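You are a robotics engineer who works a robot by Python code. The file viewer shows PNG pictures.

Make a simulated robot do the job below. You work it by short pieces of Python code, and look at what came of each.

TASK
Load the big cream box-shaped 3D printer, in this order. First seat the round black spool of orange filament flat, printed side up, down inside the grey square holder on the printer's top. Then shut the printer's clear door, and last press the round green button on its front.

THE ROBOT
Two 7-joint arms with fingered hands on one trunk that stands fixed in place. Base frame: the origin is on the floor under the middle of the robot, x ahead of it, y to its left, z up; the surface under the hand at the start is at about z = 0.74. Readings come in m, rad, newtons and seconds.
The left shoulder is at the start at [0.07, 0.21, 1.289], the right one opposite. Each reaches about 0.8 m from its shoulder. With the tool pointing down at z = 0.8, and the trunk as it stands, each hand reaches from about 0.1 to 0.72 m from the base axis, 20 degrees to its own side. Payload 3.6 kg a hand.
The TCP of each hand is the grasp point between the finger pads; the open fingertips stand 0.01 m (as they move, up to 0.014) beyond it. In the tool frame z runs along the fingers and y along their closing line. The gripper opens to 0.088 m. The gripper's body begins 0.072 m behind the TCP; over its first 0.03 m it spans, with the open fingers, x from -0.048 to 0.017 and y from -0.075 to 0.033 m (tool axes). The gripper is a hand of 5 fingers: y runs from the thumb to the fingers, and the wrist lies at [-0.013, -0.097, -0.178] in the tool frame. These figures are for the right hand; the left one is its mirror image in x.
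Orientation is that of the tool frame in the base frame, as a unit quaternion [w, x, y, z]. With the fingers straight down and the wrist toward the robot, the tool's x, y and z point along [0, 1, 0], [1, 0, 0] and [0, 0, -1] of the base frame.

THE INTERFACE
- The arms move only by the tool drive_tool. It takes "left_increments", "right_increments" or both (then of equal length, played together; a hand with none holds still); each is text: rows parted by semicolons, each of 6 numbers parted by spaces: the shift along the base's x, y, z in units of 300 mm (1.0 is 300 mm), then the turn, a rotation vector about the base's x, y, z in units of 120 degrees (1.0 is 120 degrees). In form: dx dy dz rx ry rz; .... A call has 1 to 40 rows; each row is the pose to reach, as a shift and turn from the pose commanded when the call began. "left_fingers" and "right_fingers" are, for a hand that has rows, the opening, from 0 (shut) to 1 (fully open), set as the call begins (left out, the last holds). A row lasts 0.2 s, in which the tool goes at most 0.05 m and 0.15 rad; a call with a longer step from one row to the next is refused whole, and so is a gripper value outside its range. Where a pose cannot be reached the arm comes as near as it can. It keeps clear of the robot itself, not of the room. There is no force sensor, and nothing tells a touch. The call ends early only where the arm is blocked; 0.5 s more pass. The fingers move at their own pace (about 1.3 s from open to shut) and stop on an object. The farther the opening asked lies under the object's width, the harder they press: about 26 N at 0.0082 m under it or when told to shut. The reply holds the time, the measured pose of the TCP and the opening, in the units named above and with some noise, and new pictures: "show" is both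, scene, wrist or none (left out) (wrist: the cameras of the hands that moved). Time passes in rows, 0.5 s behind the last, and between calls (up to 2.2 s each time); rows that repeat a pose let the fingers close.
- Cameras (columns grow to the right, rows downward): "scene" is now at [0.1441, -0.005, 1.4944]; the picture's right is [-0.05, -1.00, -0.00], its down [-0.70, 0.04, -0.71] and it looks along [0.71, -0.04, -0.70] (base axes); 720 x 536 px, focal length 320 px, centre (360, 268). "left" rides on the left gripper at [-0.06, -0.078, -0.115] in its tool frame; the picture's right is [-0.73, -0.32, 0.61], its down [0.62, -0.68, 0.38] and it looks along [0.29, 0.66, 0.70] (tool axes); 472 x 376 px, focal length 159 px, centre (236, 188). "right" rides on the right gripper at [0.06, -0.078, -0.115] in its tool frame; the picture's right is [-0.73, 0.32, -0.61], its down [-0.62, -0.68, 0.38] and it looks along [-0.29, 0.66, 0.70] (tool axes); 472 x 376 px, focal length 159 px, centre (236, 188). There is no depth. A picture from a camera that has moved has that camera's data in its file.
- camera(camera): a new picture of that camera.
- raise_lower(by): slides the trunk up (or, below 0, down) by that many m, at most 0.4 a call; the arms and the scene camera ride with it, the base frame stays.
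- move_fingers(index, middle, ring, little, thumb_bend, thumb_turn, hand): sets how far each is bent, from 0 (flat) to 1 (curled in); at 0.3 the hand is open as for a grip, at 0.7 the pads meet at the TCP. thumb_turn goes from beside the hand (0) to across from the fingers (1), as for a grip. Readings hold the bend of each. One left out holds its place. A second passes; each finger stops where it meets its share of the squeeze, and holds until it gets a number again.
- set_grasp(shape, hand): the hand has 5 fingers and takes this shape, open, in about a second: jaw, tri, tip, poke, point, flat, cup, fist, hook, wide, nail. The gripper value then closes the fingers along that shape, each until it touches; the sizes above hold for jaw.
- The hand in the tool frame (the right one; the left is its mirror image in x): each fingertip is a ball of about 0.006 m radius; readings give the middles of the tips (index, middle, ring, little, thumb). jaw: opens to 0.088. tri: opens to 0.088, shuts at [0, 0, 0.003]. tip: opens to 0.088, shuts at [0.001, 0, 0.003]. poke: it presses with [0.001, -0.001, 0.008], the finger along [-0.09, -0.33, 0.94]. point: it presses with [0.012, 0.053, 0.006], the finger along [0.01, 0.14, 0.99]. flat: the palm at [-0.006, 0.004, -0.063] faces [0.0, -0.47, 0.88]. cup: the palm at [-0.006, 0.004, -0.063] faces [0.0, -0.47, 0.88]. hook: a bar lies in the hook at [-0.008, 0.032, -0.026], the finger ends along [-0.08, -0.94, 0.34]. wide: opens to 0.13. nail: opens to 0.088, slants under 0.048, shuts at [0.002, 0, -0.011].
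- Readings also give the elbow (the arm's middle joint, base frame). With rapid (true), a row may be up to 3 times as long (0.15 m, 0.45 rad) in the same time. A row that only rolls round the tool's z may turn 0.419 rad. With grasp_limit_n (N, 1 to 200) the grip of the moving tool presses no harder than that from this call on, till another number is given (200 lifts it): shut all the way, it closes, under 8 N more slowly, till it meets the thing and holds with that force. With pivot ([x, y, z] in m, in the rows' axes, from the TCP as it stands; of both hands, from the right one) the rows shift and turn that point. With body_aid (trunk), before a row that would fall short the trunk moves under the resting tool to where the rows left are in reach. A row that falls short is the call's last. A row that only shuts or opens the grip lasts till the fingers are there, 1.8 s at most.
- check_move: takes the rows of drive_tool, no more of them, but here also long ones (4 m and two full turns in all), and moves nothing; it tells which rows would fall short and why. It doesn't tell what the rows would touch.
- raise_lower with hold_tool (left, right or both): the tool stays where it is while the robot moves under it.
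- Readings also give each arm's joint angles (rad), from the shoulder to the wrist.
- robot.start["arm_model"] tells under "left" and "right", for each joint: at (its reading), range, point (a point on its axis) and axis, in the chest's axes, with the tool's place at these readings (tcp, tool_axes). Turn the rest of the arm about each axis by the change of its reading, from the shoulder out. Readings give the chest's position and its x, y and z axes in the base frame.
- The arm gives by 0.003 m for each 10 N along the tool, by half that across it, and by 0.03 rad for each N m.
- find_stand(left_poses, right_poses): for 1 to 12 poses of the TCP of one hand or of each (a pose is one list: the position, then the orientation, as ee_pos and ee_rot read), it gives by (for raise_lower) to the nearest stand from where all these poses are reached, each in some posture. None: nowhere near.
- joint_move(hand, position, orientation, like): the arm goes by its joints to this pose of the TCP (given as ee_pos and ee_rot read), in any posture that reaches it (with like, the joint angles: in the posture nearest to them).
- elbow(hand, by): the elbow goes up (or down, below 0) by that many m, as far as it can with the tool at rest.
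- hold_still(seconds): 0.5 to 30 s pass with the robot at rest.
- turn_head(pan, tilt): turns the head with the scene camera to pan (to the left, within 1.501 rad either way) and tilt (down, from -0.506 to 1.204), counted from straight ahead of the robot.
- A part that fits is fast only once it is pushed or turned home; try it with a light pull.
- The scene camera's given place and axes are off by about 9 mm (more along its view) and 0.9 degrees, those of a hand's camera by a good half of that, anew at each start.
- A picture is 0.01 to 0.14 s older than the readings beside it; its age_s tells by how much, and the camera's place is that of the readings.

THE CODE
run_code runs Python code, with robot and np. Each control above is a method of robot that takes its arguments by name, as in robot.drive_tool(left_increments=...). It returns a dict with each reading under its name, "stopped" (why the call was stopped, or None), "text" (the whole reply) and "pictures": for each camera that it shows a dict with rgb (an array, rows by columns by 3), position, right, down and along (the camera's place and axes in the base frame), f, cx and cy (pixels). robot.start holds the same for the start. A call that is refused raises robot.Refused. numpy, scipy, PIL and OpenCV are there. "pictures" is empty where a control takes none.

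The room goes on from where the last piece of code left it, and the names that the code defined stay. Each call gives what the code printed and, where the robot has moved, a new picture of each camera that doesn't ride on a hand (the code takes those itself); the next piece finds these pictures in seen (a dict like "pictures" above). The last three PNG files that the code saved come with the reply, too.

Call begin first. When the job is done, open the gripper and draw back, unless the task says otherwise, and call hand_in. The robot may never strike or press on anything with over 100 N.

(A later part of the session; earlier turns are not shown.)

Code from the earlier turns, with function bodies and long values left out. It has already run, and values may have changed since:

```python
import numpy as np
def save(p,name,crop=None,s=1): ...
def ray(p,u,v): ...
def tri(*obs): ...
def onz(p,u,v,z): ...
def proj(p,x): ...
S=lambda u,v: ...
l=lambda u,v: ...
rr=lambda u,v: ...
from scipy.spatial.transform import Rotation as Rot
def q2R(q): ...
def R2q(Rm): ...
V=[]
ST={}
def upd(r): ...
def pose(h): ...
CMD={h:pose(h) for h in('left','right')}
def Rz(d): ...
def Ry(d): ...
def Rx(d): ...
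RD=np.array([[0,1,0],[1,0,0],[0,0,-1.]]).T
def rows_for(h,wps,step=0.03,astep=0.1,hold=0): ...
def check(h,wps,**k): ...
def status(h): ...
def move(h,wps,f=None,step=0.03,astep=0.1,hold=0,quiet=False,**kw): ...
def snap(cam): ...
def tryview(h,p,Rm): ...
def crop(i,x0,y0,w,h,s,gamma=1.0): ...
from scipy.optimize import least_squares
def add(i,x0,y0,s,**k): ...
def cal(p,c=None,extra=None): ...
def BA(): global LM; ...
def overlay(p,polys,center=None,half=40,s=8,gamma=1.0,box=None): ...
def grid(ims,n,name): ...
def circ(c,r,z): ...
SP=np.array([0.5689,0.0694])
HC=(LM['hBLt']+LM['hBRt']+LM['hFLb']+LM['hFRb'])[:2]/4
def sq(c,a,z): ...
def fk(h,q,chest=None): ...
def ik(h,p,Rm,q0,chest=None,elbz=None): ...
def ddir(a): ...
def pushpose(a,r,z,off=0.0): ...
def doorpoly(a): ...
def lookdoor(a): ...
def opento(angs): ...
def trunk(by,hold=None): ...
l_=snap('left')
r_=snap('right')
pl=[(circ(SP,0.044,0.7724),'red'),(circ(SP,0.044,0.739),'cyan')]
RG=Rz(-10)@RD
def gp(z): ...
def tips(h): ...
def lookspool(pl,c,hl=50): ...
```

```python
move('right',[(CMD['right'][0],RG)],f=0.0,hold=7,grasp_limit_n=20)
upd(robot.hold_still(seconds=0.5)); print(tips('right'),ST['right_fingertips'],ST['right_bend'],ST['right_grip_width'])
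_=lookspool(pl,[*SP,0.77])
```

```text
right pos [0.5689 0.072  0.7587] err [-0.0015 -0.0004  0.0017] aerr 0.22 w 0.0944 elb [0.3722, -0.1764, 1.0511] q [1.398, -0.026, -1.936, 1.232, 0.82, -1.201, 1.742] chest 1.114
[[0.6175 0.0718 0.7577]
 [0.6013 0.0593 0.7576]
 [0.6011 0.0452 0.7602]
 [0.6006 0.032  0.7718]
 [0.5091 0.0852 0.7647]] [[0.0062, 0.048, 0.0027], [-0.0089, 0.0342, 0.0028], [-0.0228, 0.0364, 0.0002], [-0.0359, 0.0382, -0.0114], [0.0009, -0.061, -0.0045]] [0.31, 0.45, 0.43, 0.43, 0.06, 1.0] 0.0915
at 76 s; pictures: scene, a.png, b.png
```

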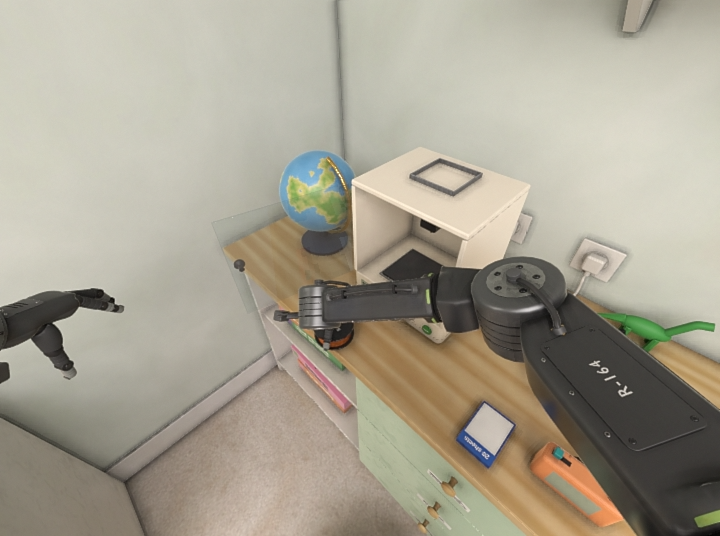

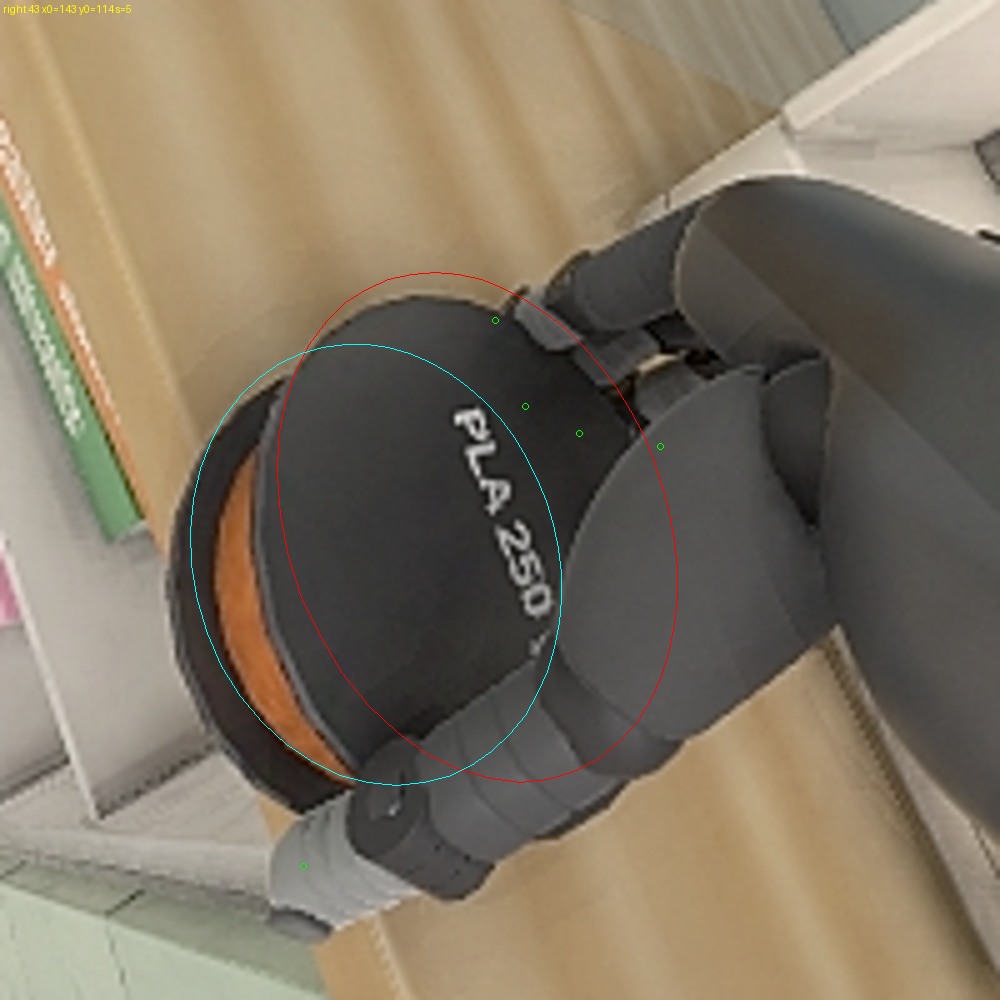

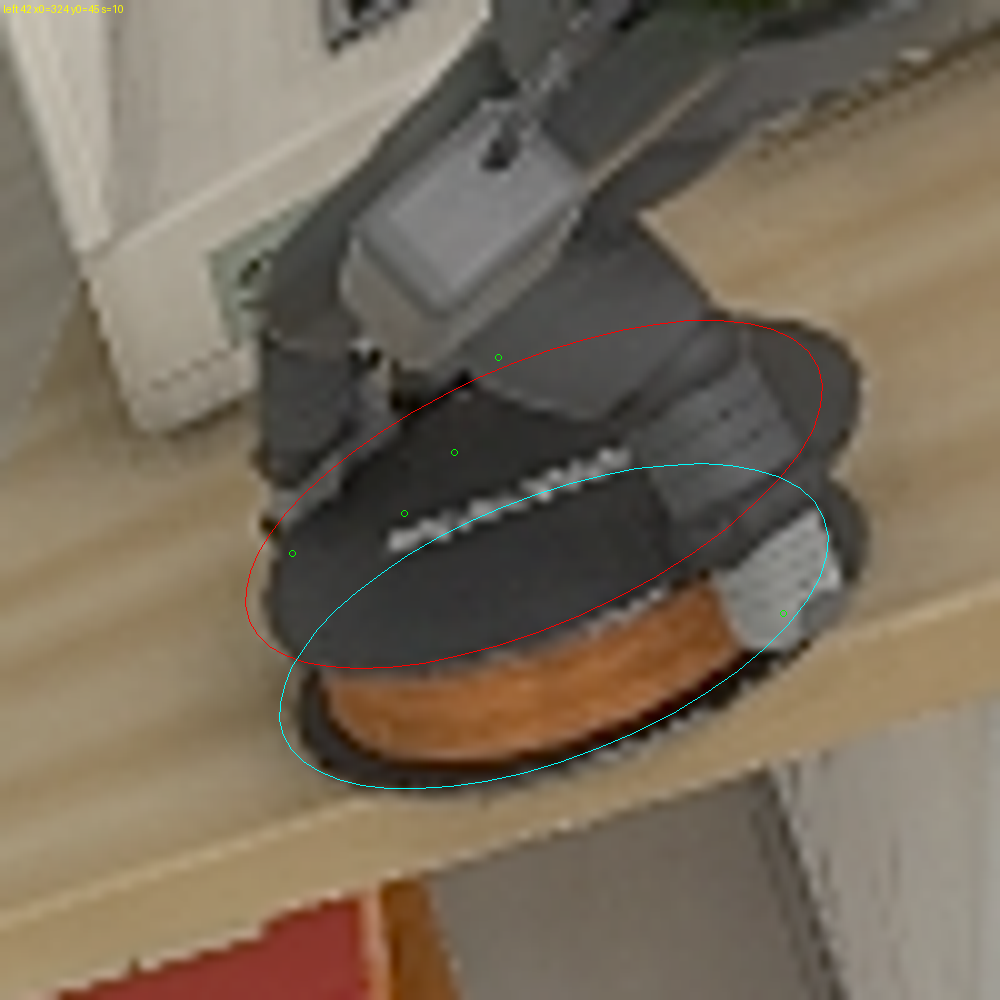

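```python
print(ST['right_fingertips'],ST['right_bend'])
move('right',[(CMD['right'][0]+[0,0,0.015],RG)],step=0.004)
upd(robot.hold_still(seconds=1.0)); print(ST['right_fingertips'],ST['right_bend'],ST['right_grip_width'])
c2=SP+[-0.008,0.0]
pl2=[(circ(c2,0.044,0.7724+0.015),'red'),(circ(c2,0.044,0.739+0.015),'cyan')]
s,l_,r_=lookspool(pl2,[*c2,0.785])
```

```text
[[0.0062, 0.048, 0.0027], [-0.0089, 0.0342, 0.0028], [-0.0228, 0.0364, 0.0002], [-0.0359, 0.0382, -0.0114], [0.0009, -0.061, -0.0045]] [0.31, 0.45, 0.43, 0.43, 0.06, 1.0]
right pos [0.5677 0.0727 0.7738] err [-0.0027  0.0003  0.0018] aerr 0.22 w 0.0811 elb [0.3731, -0.1818, 1.0584] q [1.422, -0.014, -1.915, 1.264, 0.836, -1.227, 1.731] chest 1.114
[[0.0051, 0.0352, 0.0031], [-0.0084, 0.0329, 0.0043], [-0.0229, 0.0338, 0.0002], [-0.0358, 0.0307, -0.0094], [0.0009, -0.0562, -0.0012]] [0.43, 0.45, 0.46, 0.49, 0.35, 0.98] 0.0751
at 79 s; pictures: scene, a.png, b.png
```

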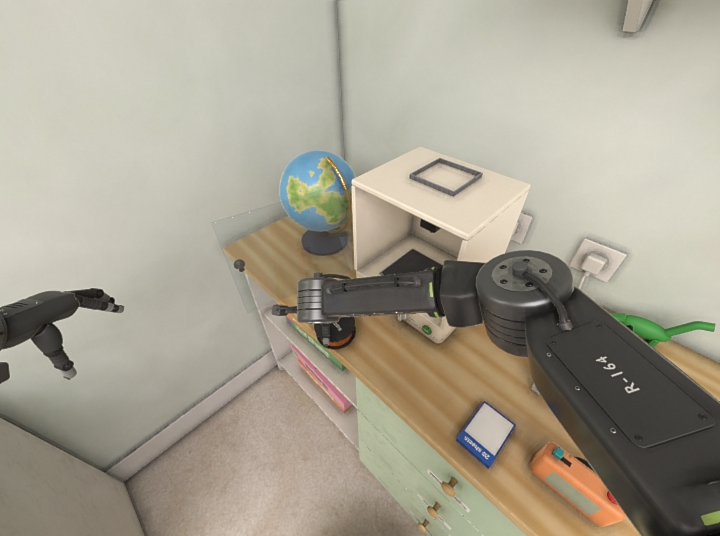

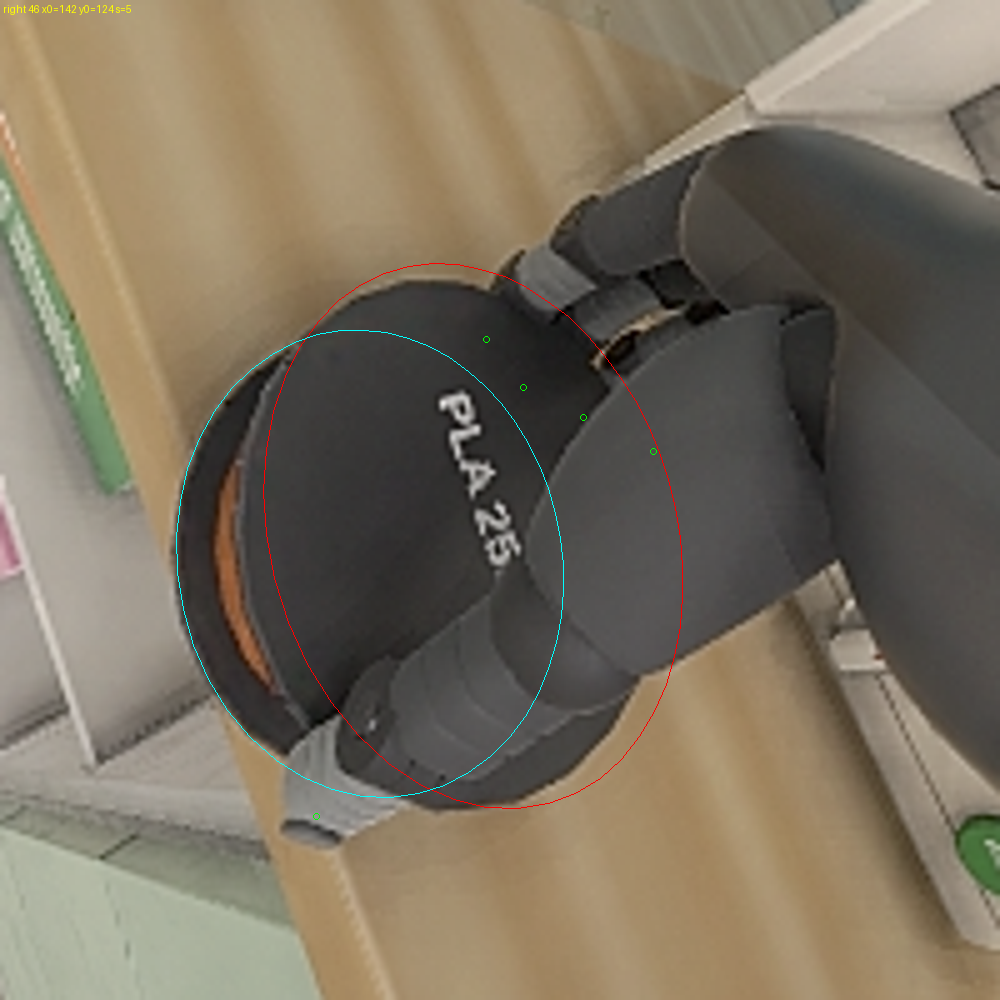

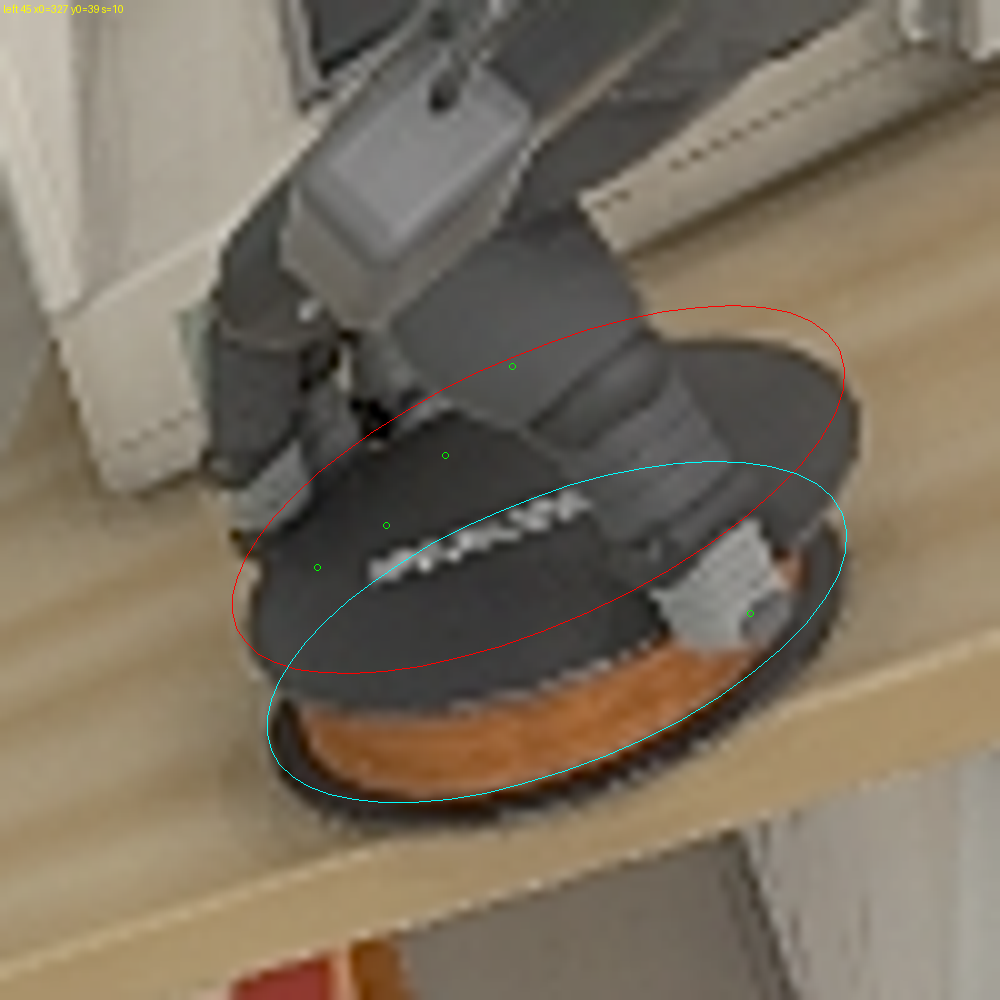

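```python
HS=0.033; RS=0.044
def spool_circles(x,r=None,h=None,n=49):
    r=RS if r is None else r; h=HS if h is None else h
    Rm=Rot.from_rotvec([x[3],x[4],0]).as_matrix(); a=np.linspace(0,2*np.pi,n); c=np.c_[r*np.cos(a),r*np.sin(a),0*a]
    return (c+[0,0,h/2])@Rm.T+x[:3],(c-[0,0,h/2])@Rm.T+x[:3]
def projs(q,X):
    d=np.asarray(X)-q['position']; z=d@q['along']; return np.c_[q['cx']+q['f']*(d@q['right'])/z,q['cy']+q['f']*(d@q['down'])/z]
def d2poly(P,pt):
    A,B=P[:-1],P[1:]; t=np.clip(((pt-A)*(B-A)).sum(1)/((B-A)**2).sum(1),0,1); D=pt-(A+t[:,None]*(B-A)); k=np.argmin((D**2).sum(1))
    return np.linalg.norm(D[k])*np.sign((B-A)[k][0]*D[k][1]-(B-A)[k][1]*D[k][0])
def fitspool(obs,x0):
    def res(x):
        T,B=spool_circles(x,n=181); r=[]
        for p,(ox,oy,s),top,bot in obs:
            q=cal(p); PT,PB=projs(q,T),projs(q,B)
            r+=[d2poly(PT,np.array([ox+u/s,oy+v/s])) for u,v in top]+[d2poly(PB,np.array([ox+u/s,oy+v/s])) for u,v in bot]
        return np.array(r)
    s=least_squares(res,x0,x_scale=[.001]*3+[.02]*2); T,B=spool_circles(s.x)
    print('c',s.x[:3],'tilt',np.degrees(s.x[3:]),'rms',np.sqrt((s.fun**2).mean()),'bottom z',B[:,2].min(),B[:,2].max()); return s.x
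oR=(r_,(142,124,5),[(430,280),(360,292),(310,335),(247,520),(262,620),(300,705),(450,811),(520,800),(590,755),(635,690),(490,288)],[(172,550),(185,460),(230,385),(190,660),(235,725)])
oL=(l_,(327,39,10),[(250,610),(290,690),(400,712),(520,690),(620,650),(859,420),(820,360),(730,338),(835,490)],[(272,750),(330,812),(450,826),(600,790),(740,715),(820,630),(843,550)])
x=fitspool([oR,oL],np.r_[c2,0.765,0,0]); fitspool([oR],x); fitspool([oL],x)
print(tips('right'))
```

```text
c [0.5617 0.0683 0.7634] tilt [-0.0423 -3.9088] rms 0.5004604262281899 bottom z 0.7439669925108056 0.7499657540323901
c [0.5616 0.0687 0.7642] tilt [ 0.8577 -3.9554] rms 0.34310096002351315 bottom z 0.744654683852726 0.7508585335235224
c [0.5622 0.067  0.7622] tilt [-1.7126 -4.9335] rms 0.2510609340276251 bottom z 0.7417816452563407 0.7497777245398416
[[0.6022 0.0707 0.77  ]
 [0.5977 0.0578 0.7689]
 [0.5961 0.0434 0.773 ]
 [0.5909 0.0312 0.7826]
 [0.5115 0.0822 0.7747]]
at 79 s; pictures: none, as the robot has not moved
```

```python
upd(robot.hold_still(seconds=2.0)); print(ST['right_fingertips'],ST['right_bend'],ST['right_grip_width'])
p=CMD['right'][0]+[0.008,-0.012,0]
move('right',[(p,RG),(p-[0,0,0.008],RG)],step=0.003)
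print(ST['right_fingertips'],ST['right_bend'],ST['right_grip_width'])
move('right',[(CMD['right'][0]+[-0.003,0,0],RG)],f=0.92,hold=6)
upd(robot.hold_still(seconds=1.0)); print(ST['right_fingertips'],ST['right_bend'],ST['right_grip_width'])
c3=np.array([0.5697,0.0563])
pl2=[(circ(c3,0.044,0.7724),'red'),(circ(c3,0.044,0.739),'cyan')]
s,l_,r_=lookspool(pl2,[*c3,0.77])
```

```text
[[0.0051, 0.0352, 0.0031], [-0.0084, 0.0329, 0.0043], [-0.0229, 0.0338, 0.0002], [-0.0358, 0.0307, -0.0094], [0.0011, -0.0551, -0.0008]] [0.43, 0.45, 0.46, 0.49, 0.35, 0.97] 0.0754
right pos [0.576  0.0623 0.7701] err [-0.0024  0.0019  0.0061] aerr 1.05 w 0.0755 elb [0.372, -0.1858, 1.0551] q [1.41, 0.007, -1.904, 1.234, 0.848, -1.203, 1.695] chest 1.1136
[[0.005, 0.0363, 0.0034], [-0.0084, 0.0329, 0.0043], [-0.0235, 0.0343, 0.001], [-0.0358, 0.0307, -0.0094], [0.0029, -0.0554, -0.0008]] [0.42, 0.45, 0.45, 0.49, 0.35, 0.97] 0.0755
right pos [0.574  0.0601 0.7638] err [-0.0014 -0.0003 -0.0002] aerr 0.27 w 0.1205 elb [0.3708, -0.1871, 1.0547] q [1.405, 0.012, -1.918, 1.26, 0.815, -1.21, 1.73] chest 1.1141
[[0.005, 0.0642, -0.0086], [-0.0098, 0.0648, -0.0061], [-0.0228, 0.0656, -0.0099], [-0.0373, 0.0623, -0.0278], [0.0002, -0.0664, -0.0084]] [0.18, 0.19, 0.17, 0.05, 0.0, 1.0] 0.1209
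at 86 s; pictures: scene, a.png, b.png
```

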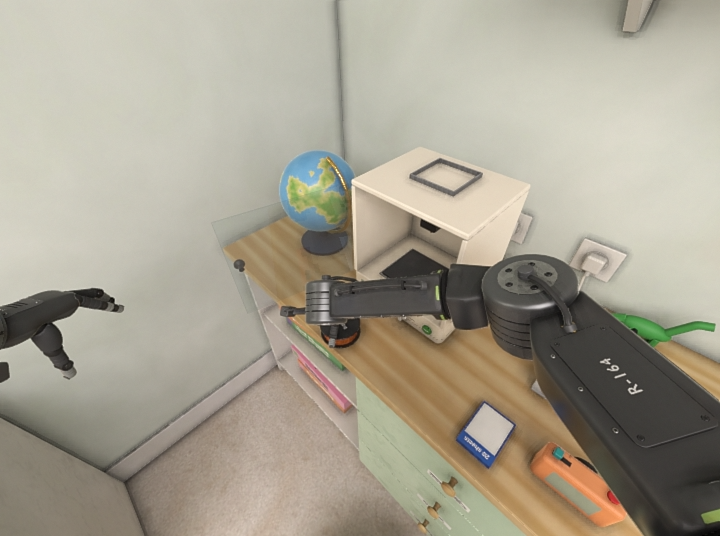

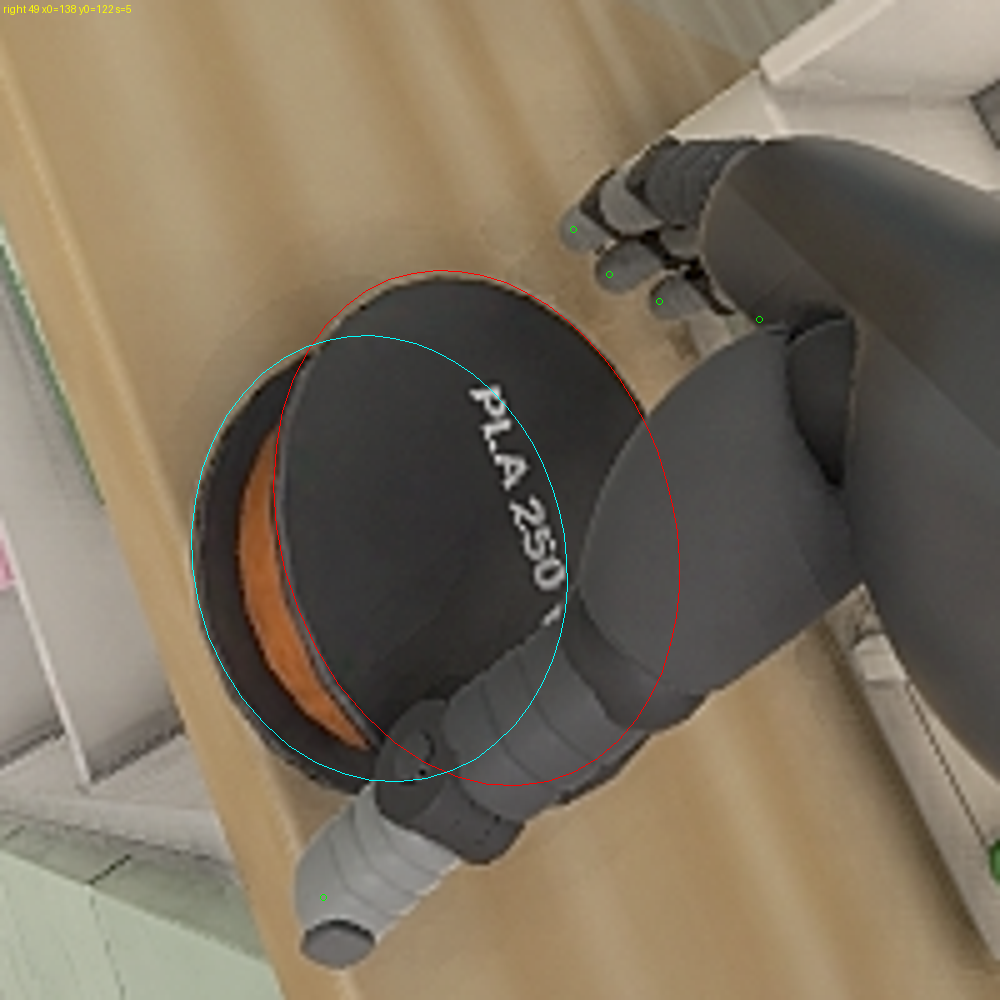

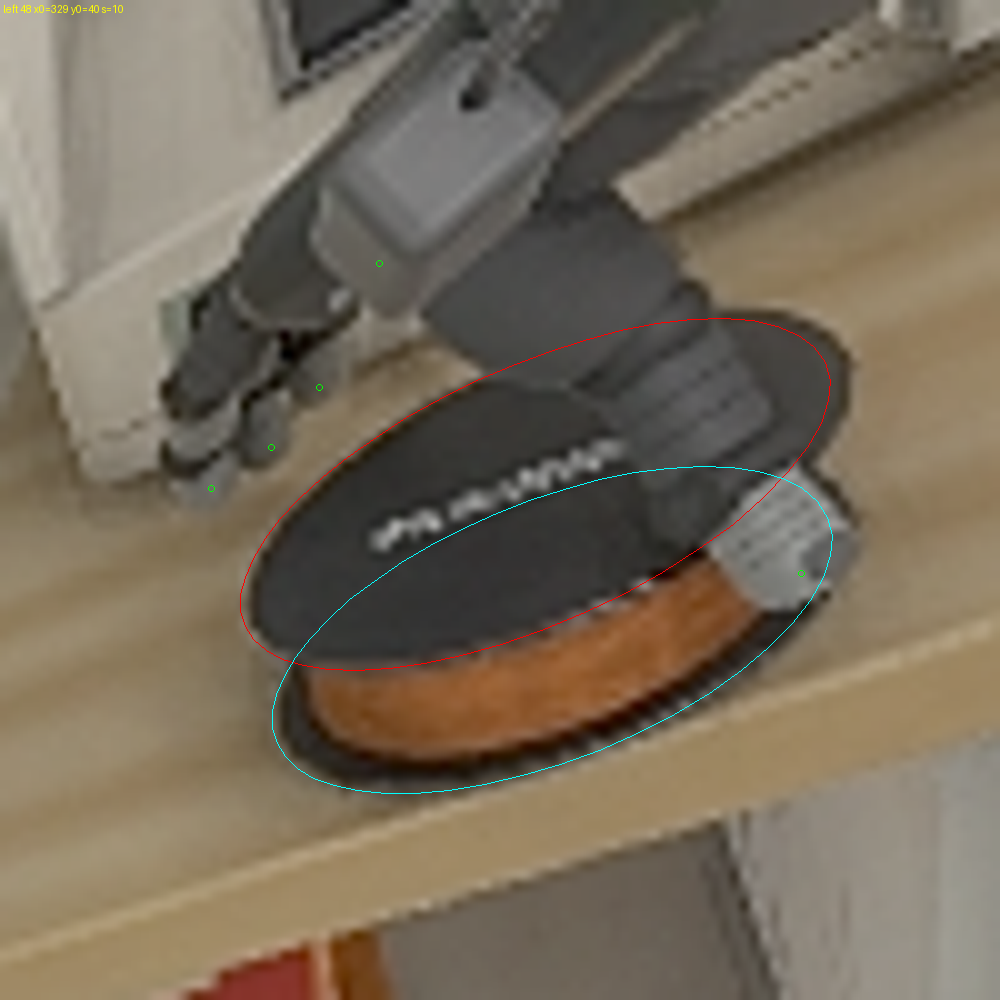

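```python
SP=np.array([0.5685,0.0538])
RG2=Rz(-10)@Ry(-7)@RD
pg=np.r_[SP,0.758]-RG2@np.array([-0.003,-0.002,0])+[0.001,0,0]
move('right',[(pg+[0,0,0.006],RG2),(pg,RG2)],step=0.003,astep=0.03)
print(tips('right'))
move('right',[(pg,RG2)],f=0.8,hold=3); print(ST['right_fingertips'],ST['right_bend'])
move('right',[(pg,RG2)],f=0.0,hold=9,grasp_limit_n=20)
for k in range(3):
    upd(robot.hold_still(seconds=0.7)); print(ST['right_fingertips'],ST['right_bend'],ST['right_grip_width'])
print(tips('right'))
pl2=[(circ(SP,0.044,0.7724),'red'),(circ(SP,0.044,0.739),'cyan')]
s,l_,r_=lookspool(pl2,[*SP,0.77])
```

```text
right pos [0.5715 0.0577 0.7599] err [-0.0005  0.0013  0.0017] aerr 0.33 w 0.1209 elb [0.3753, -0.1884, 1.0529] q [1.415, 0.016, -1.99, 1.346, 0.677, -1.246, 1.885] chest 1.1109
[[0.634  0.0514 0.7763]
 [0.6339 0.0372 0.7743]
 [0.6303 0.0238 0.7777]
 [0.6223 0.0105 0.795 ]
 [0.5052 0.0693 0.76  ]]
right pos [0.5704 0.058  0.7584] err [-0.0016  0.0016  0.0002] aerr 0.33 w 0.1053 elb [0.3753, -0.1884, 1.0529] q [1.414, 0.016, -1.99, 1.346, 0.675, -1.244, 1.887] chest 1.1109
[[0.0053, 0.058, -0.0029], [-0.009, 0.0583, -0.0008], [-0.0229, 0.0578, -0.0053], [-0.0357, 0.0555, -0.022], [-0.0004, -0.06, -0.0043]] [0.25, 0.25, 0.24, 0.2, 0.0, 1.0]
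right pos [0.5702 0.0584 0.7611] err [-0.0018  0.002   0.0029] aerr 0.37 w 0.0767 elb [0.3704, -0.1888, 1.0518] q [1.417, 0.017, -1.988, 1.349, 0.677, -1.246, 1.887] chest 1.1109
[[0.0057, 0.0519, 0.0008], [-0.0091, 0.0452, 0.0029], [-0.0232, 0.0425, 0.0006], [-0.0366, 0.0411, -0.012], [0.0018, -0.0464, 0.0018]] [0.28, 0.35, 0.37, 0.39, 0.37, 0.97] 0.0778
[[0.0065, 0.053, 0.0005], [-0.0091, 0.0452, 0.0029], [-0.0228, 0.0434, -0.0001], [-0.0366, 0.0411, -0.012], [0.0009, -0.0459, 0.0018]] [0.28, 0.35, 0.37, 0.39, 0.39, 0.97] 0.0785
[[0.0065, 0.053, 0.0005], [-0.0091, 0.0452, 0.0029], [-0.0225, 0.0434, 0.0009], [-0.0366, 0.0411, -0.012], [-0.0006, -0.0461, 0.0019]] [0.28, 0.35, 0.36, 0.39, 0.39, 0.97] 0.0785
[[0.6234 0.0548 0.7673]
 [0.6134 0.0408 0.7638]
 [0.609  0.028  0.7654]
 [0.6026 0.0147 0.7778]
 [0.5256 0.0653 0.7533]]
at 95 s; pictures: scene, a.png, b.png
```

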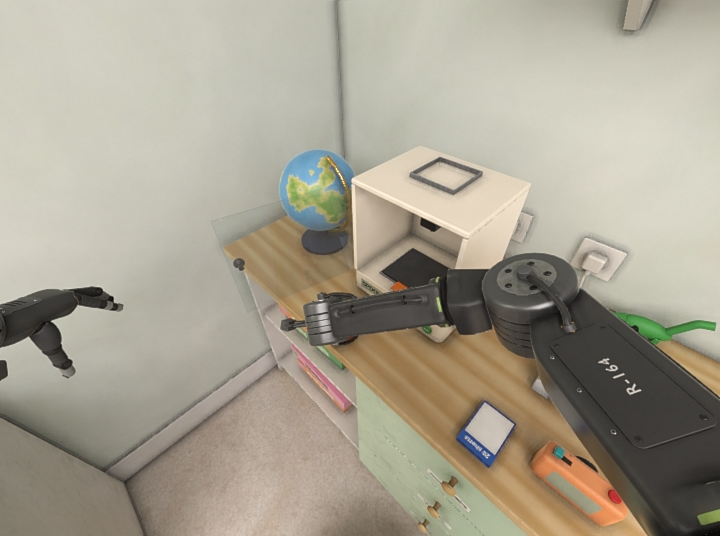

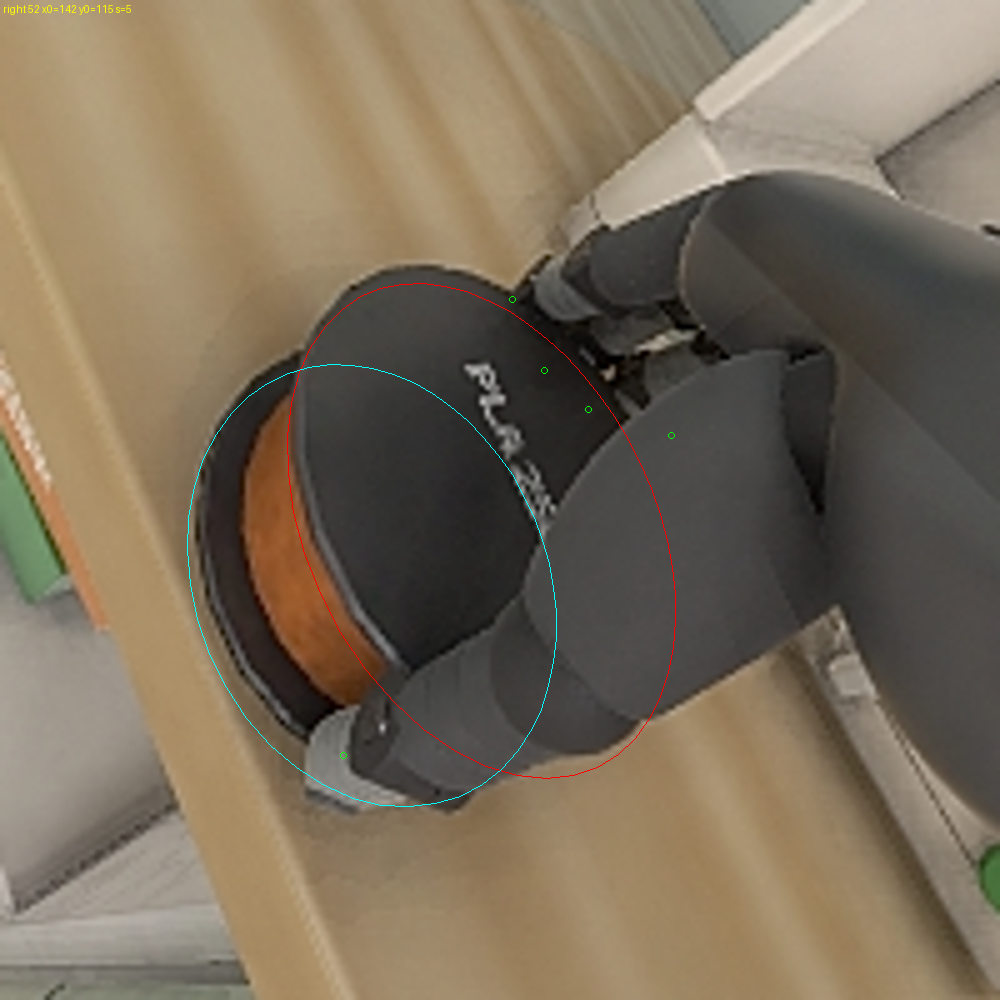

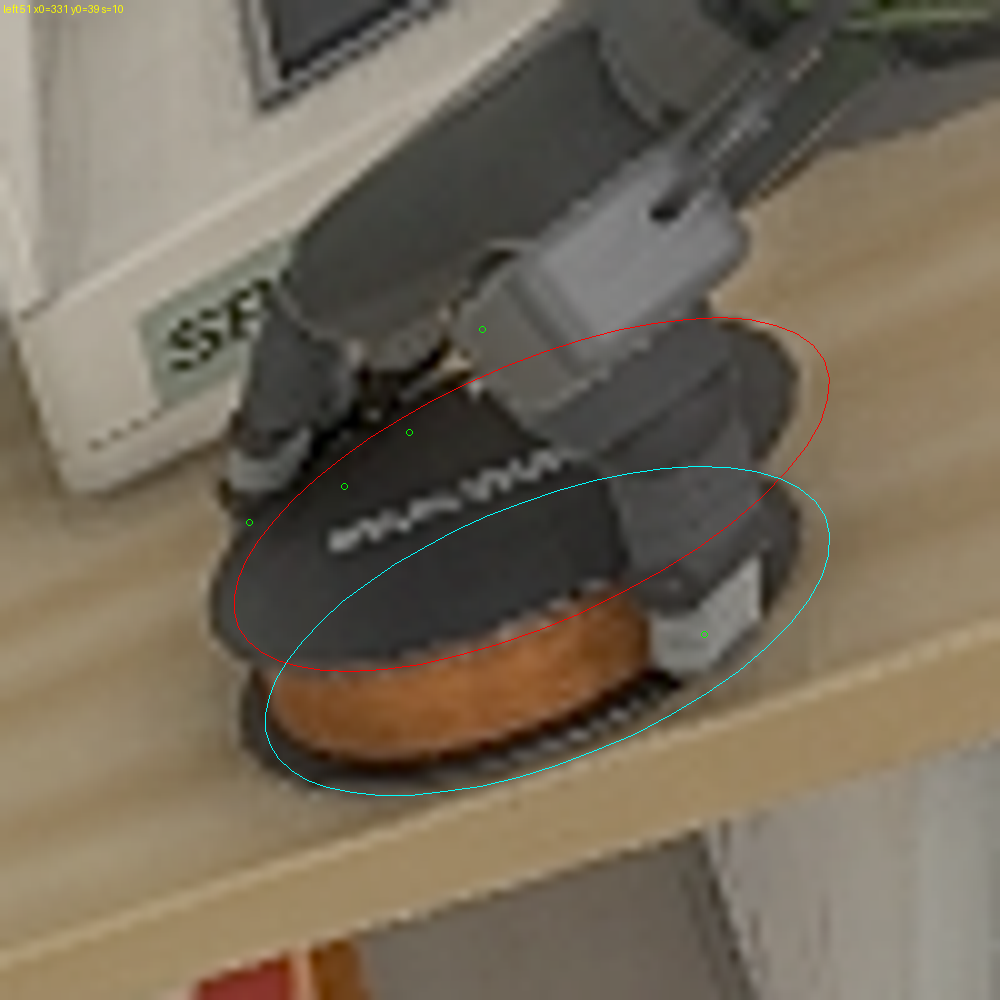

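```python
move('right',[(CMD['right'][0]+[0,0,0.022],RG2)],step=0.004)
for k in range(3):
    upd(robot.hold_still(seconds=0.8)); print(ST['right_fingertips'],ST['right_bend'],ST['right_grip_width'])
c2=np.array([0.5755,0.055])
pl2=[(circ(c2,0.044,0.7724+0.019),'red'),(circ(c2,0.044,0.739+0.019),'cyan')]
s,l_,r_=lookspool(pl2,[*c2,0.785]); print(tips('right'))
```

```text
right pos [0.5698 0.0573 0.7803] err [-0.0022  0.0009  0.0001] aerr 0.45 w 0.079 elb [0.3732, -0.1963, 1.0638] q [1.45, 0.037, -1.958, 1.393, 0.7, -1.279, 1.866] chest 1.1109
[[0.006, 0.0514, 0.0014], [-0.0091, 0.0452, 0.0029], [-0.0225, 0.0434, 0.0009], [-0.0366, 0.0411, -0.012], [-0.0006, -0.0461, 0.0019]] [0.29, 0.34, 0.36, 0.39, 0.38, 0.98] 0.079
[[0.0049, 0.0521, 0.001], [-0.0091, 0.0452, 0.0029], [-0.0225, 0.0434, 0.0009], [-0.0366, 0.0411, -0.012], [0.001, -0.046, 0.0022]] [0.28, 0.34, 0.36, 0.39, 0.39, 0.97] 0.0785
[[0.0049, 0.0521, 0.001], [-0.0091, 0.0452, 0.0029], [-0.0225, 0.0434, 0.0009], [-0.0366, 0.0411, -0.012], [0.001, -0.046, 0.0022]] [0.28, 0.34, 0.36, 0.39, 0.39, 0.97] 0.0785
[[0.6218 0.0527 0.7857]
 [0.6128 0.0401 0.7829]
 [0.6084 0.0273 0.7847]
 [0.6021 0.014  0.7971]
 [0.5254 0.0662 0.7725]]
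at 99 s; pictures: scene, a.png, b.png
```

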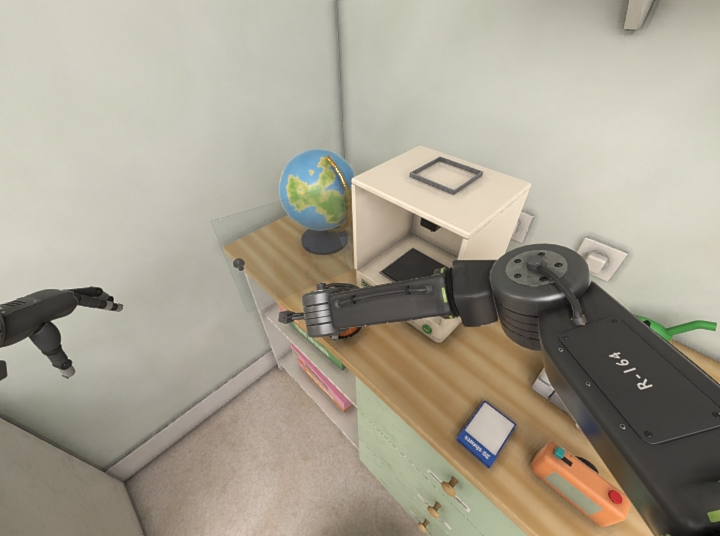

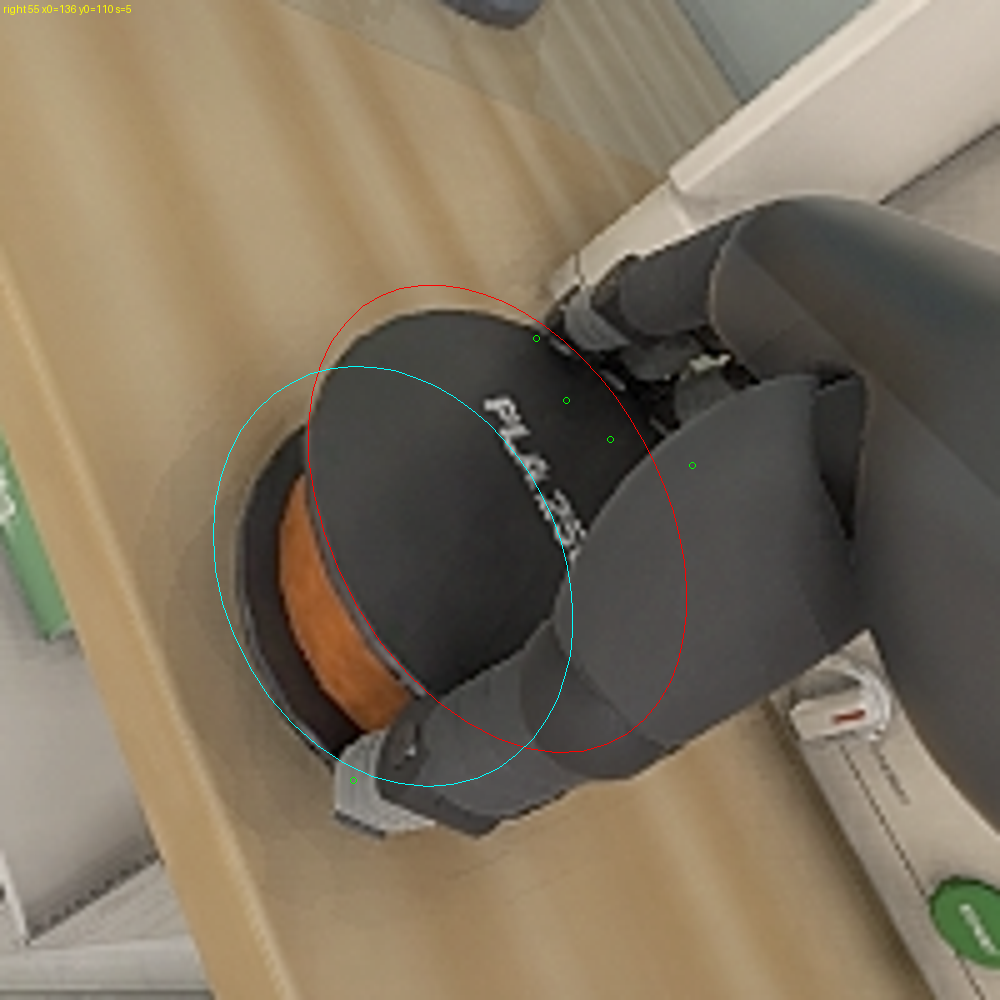

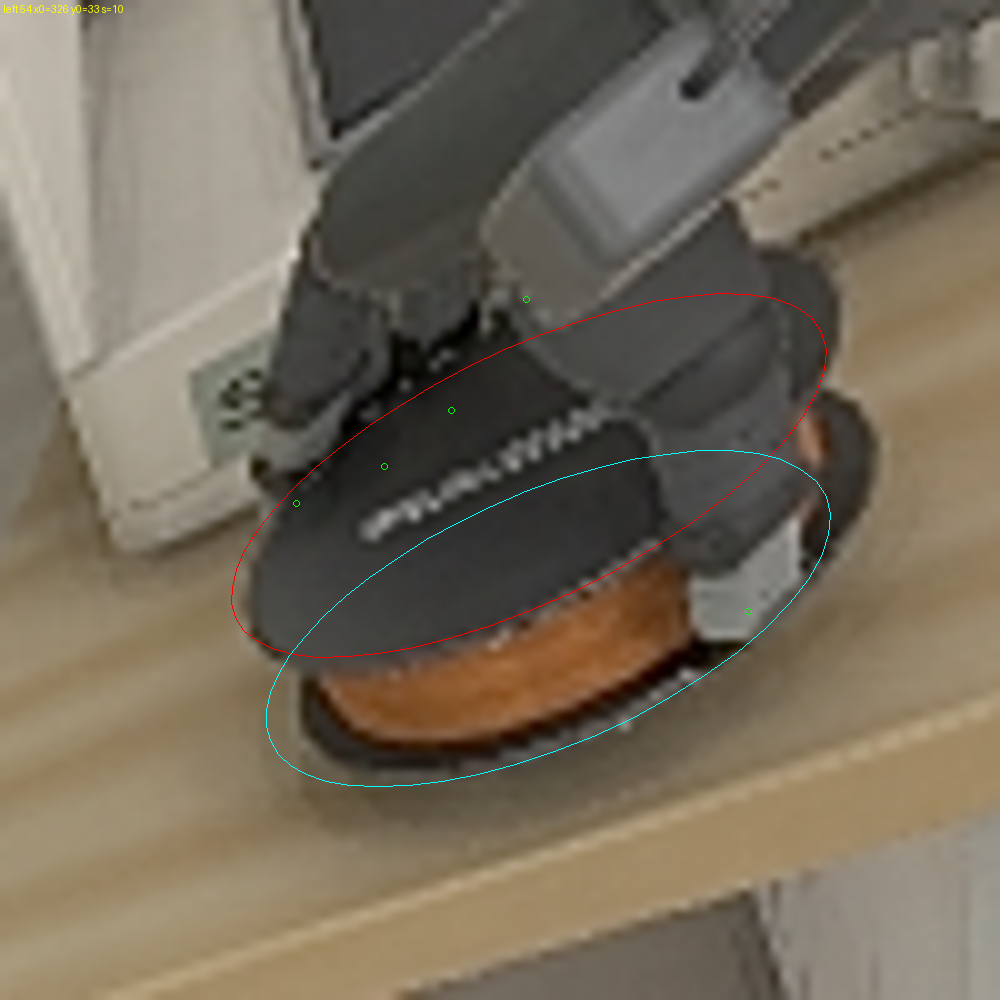

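```python
oR=(r_,(136,110,5),[(450,310),(380,324),(330,372),(308,440),(312,510),(345,595),(385,655),(420,690),(510,320)],[(236,570),(245,485),(275,442),(250,650),(285,718),(320,757)])
oL=(l_,(326,33,10),[(248,600),(258,530),(275,652),(340,668),(450,645),(560,598),(640,552),(838,310),(820,265),(780,248)],[(297,710),(325,755),(400,775),(520,758),(620,720),(877,460),(855,535),(855,405)])
x=fitspool([oR,oL],np.r_[c2,0.775,0,0]); fitspool([oR],x); fitspool([oL],x)
T,B=spool_circles(x)
grid([overlay(r_,[(T,'red'),(B,'cyan')],x[:3],half=70,s=5,gamma=.7),overlay(l_,[(T,'red'),(B,'cyan')],x[:3],half=35,s=10,gamma=.7)],2,'a.png')
Rs=Rot.from_rotvec([x[3],x[4],0]).as_matrix(); tt=(tips('right')-x[:3])@Rs
print(np.c_[np.hypot(tt[:,0],tt[:,1]),np.degrees(np.arctan2(tt[:,1],tt[:,0])),tt[:,2]])
```

```text
c [0.5726 0.0511 0.7766] tilt [-7.0366  2.6531] rms 0.4954379982897265 bottom z 0.7545205175917915 0.7660315855631114
c [0.5723 0.0509 0.7765] tilt [-6.5753  2.5253] rms 0.32360604646127117 bottom z 0.7547798371052046 0.7655670522410339
c [0.571  0.0543 0.78  ] tilt [-7.7815  2.6682] rms 0.3216909634349237 bottom z 0.757348874880932 0.7699156214125606
[[  0.0487   0.3516   0.0115]
 [  0.0416 -16.5367   0.0068]
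 [  0.0432 -34.9519   0.0067]
 [  0.0487 -54.0503   0.0171]
 [  0.0495 161.6721  -0.0045]]
at 99 s; pictures: a.png
```

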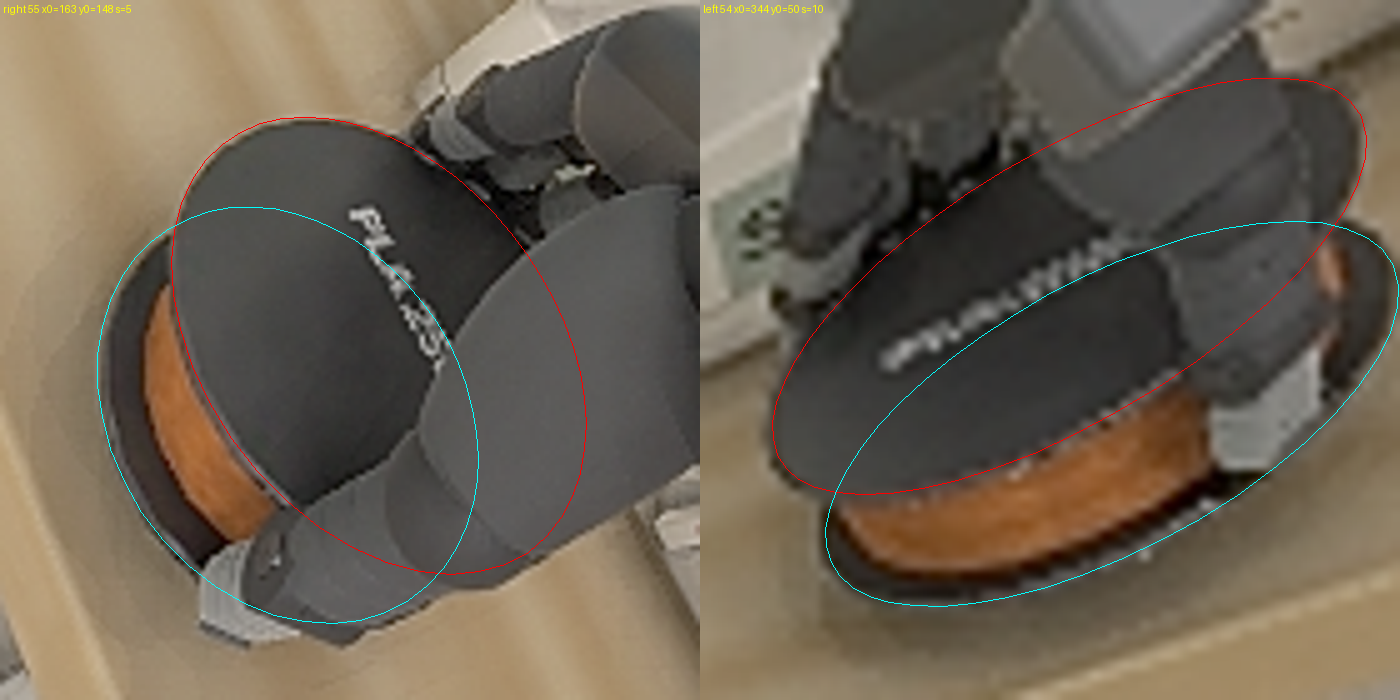

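```python
p,Rm=pose('right'); IN_p=Rm.T@(x[:3]-p); IN_n=Rm.T@Rs[:,2]; print(IN_p,IN_n)
def level_R(yaw):
    Rm=Rz(yaw)@RD; n=Rm@IN_n; ax=np.cross(n,[0,0,1.]); return Rot.from_rotvec(ax/np.linalg.norm(ax)*np.arcsin(np.linalg.norm(ax))).as_matrix()@Rm
def sp(c,yaw):
    Rm=level_R(yaw); return np.array(c,float)-Rm@IN_p,Rm
ref=r_
move('right',[sp([0.565,0.045,0.80],-5)],step=0.006,astep=0.03)
upd(robot.hold_still(seconds=1)); print(ST['right_fingertips'],ST['right_bend'])
def held():
    p,Rm=pose('right'); n=Rm@IN_n; c=p+Rm@IN_p; ax=np.cross([0,0,1.],n); return np.r_[c,ax[:2]]
def lookheld(extra=[],name='a.png'):
    x=held(); T,B=spool_circles(x); r_=snap('right'); l_=snap('left')
    grid([overlay(r_,[(T,'red'),(B,'cyan')]+extra,x[:3],half=70,s=5,gamma=.7),overlay(l_,[(T,'red'),(B,'cyan')]+extra,x[:3],half=35,s=10,gamma=.7)],2,name); return r_,l_
r_,l_=lookheld()
SH=tri((cal(V[0]),476,40),(cal(V[2]),374,12.5),(cal(V[3]),214,251))[0]; print('shelf',SH, onz(cal(V[3]),715,253,SH[2]), 'bracket',tri((cal(V[0]),557,127),(cal(V[2]),338,160)))
for ch in(1.31,1.25,1.2):
  for yaw in(0,8,15):
    pp,Rm=sp([*HC,1.055],yaw); q,e,P=ik('right',pp,Rm,np.array(ST['right_joint angles']),ch); print(ch,yaw,q,round(e,4),P[3],P[5])
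```

```text
[-0.0054  0.0033  0.0041] [ 0.1326  0.1453 -0.9805]
right pos [0.5606 0.0498 0.8055] err [-0.001  -0.0004  0.0013] aerr 0.19 w 0.0799 elb [0.3724, -0.2404, 1.0788] q [1.504, 0.183, -1.953, 1.613, 0.606, -1.189, 1.944] chest 1.1087
[[0.0052, 0.0515, 0.0027], [-0.0097, 0.0466, 0.0041], [-0.0225, 0.0434, 0.0009], [-0.0366, 0.0411, -0.012], [0.0005, -0.0456, 0.0017]] [0.29, 0.34, 0.36, 0.39, 0.39, 0.97]
shelf [ 0.7393 -0.2144  1.4089] [ 0.142  -0.8394  1.4089] bracket (array([ 0.7612, -0.4177,  1.2596]), [0.0051, 0.0051])
1.31 0 [ 1.5807  0.5233 -1.9157  1.2155  1.0463 -0.6365  1.1275] 0.0 [ 0.3501 -0.3402  1.3039] [ 0.5862 -0.1901  1.2178]
1.31 8 [ 1.531   0.5529 -1.827   1.1812  1.1915 -0.58    0.8184] 0.0 [ 0.346  -0.3477  1.2926] [ 0.5916 -0.2073  1.2178]
1.31 15 [ 1.4379  0.57   -1.6528  1.1333  1.3196 -0.6025  0.4826] 0.0 [ 0.3419 -0.3517  1.2723] [ 0.5983 -0.2215  1.2178]
1.25 0 [ 1.6365  0.5618 -1.799   1.2636  1.1176 -0.7669  1.0158] 0.0 [ 0.3452 -0.35    1.2624] [ 0.5862 -0.1901  1.2178]
1.25 8 [ 1.5831  0.5873 -1.7075  1.2303  1.2339 -0.7237  0.7416] 0.0 [ 0.342  -0.3565  1.2503] [ 0.5916 -0.2072  1.2178]
1.25 15 [ 1.5086  0.5963 -1.5736  1.1839  1.3384 -0.7353  0.466 ] 0.0 [ 0.3403 -0.3588  1.2341] [ 0.5983 -0.2215  1.2178]
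1.2 0 [ 1.6801  0.5723 -1.7051  1.2683  1.1726 -0.8732  0.9316] 0.0 [ 0.3429 -0.3525  1.2269] [ 0.5862 -0.1901  1.2178]
1.2 8 [ 1.6273  0.5935 -1.6152  1.2352  1.2722 -0.8383  0.681 ] 0.0 [ 0.3408 -0.358   1.2149] [ 0.5916 -0.2072  1.2178]
1.2 15 [ 1.5637  0.5977 -1.5012  1.1889  1.3614 -0.8466  0.4383] 0.0 [ 0.3406 -0.3592  1.2011] [ 0.5983 -0.2215  1.2178]
at 101 s; pictures: scene, a.png
```

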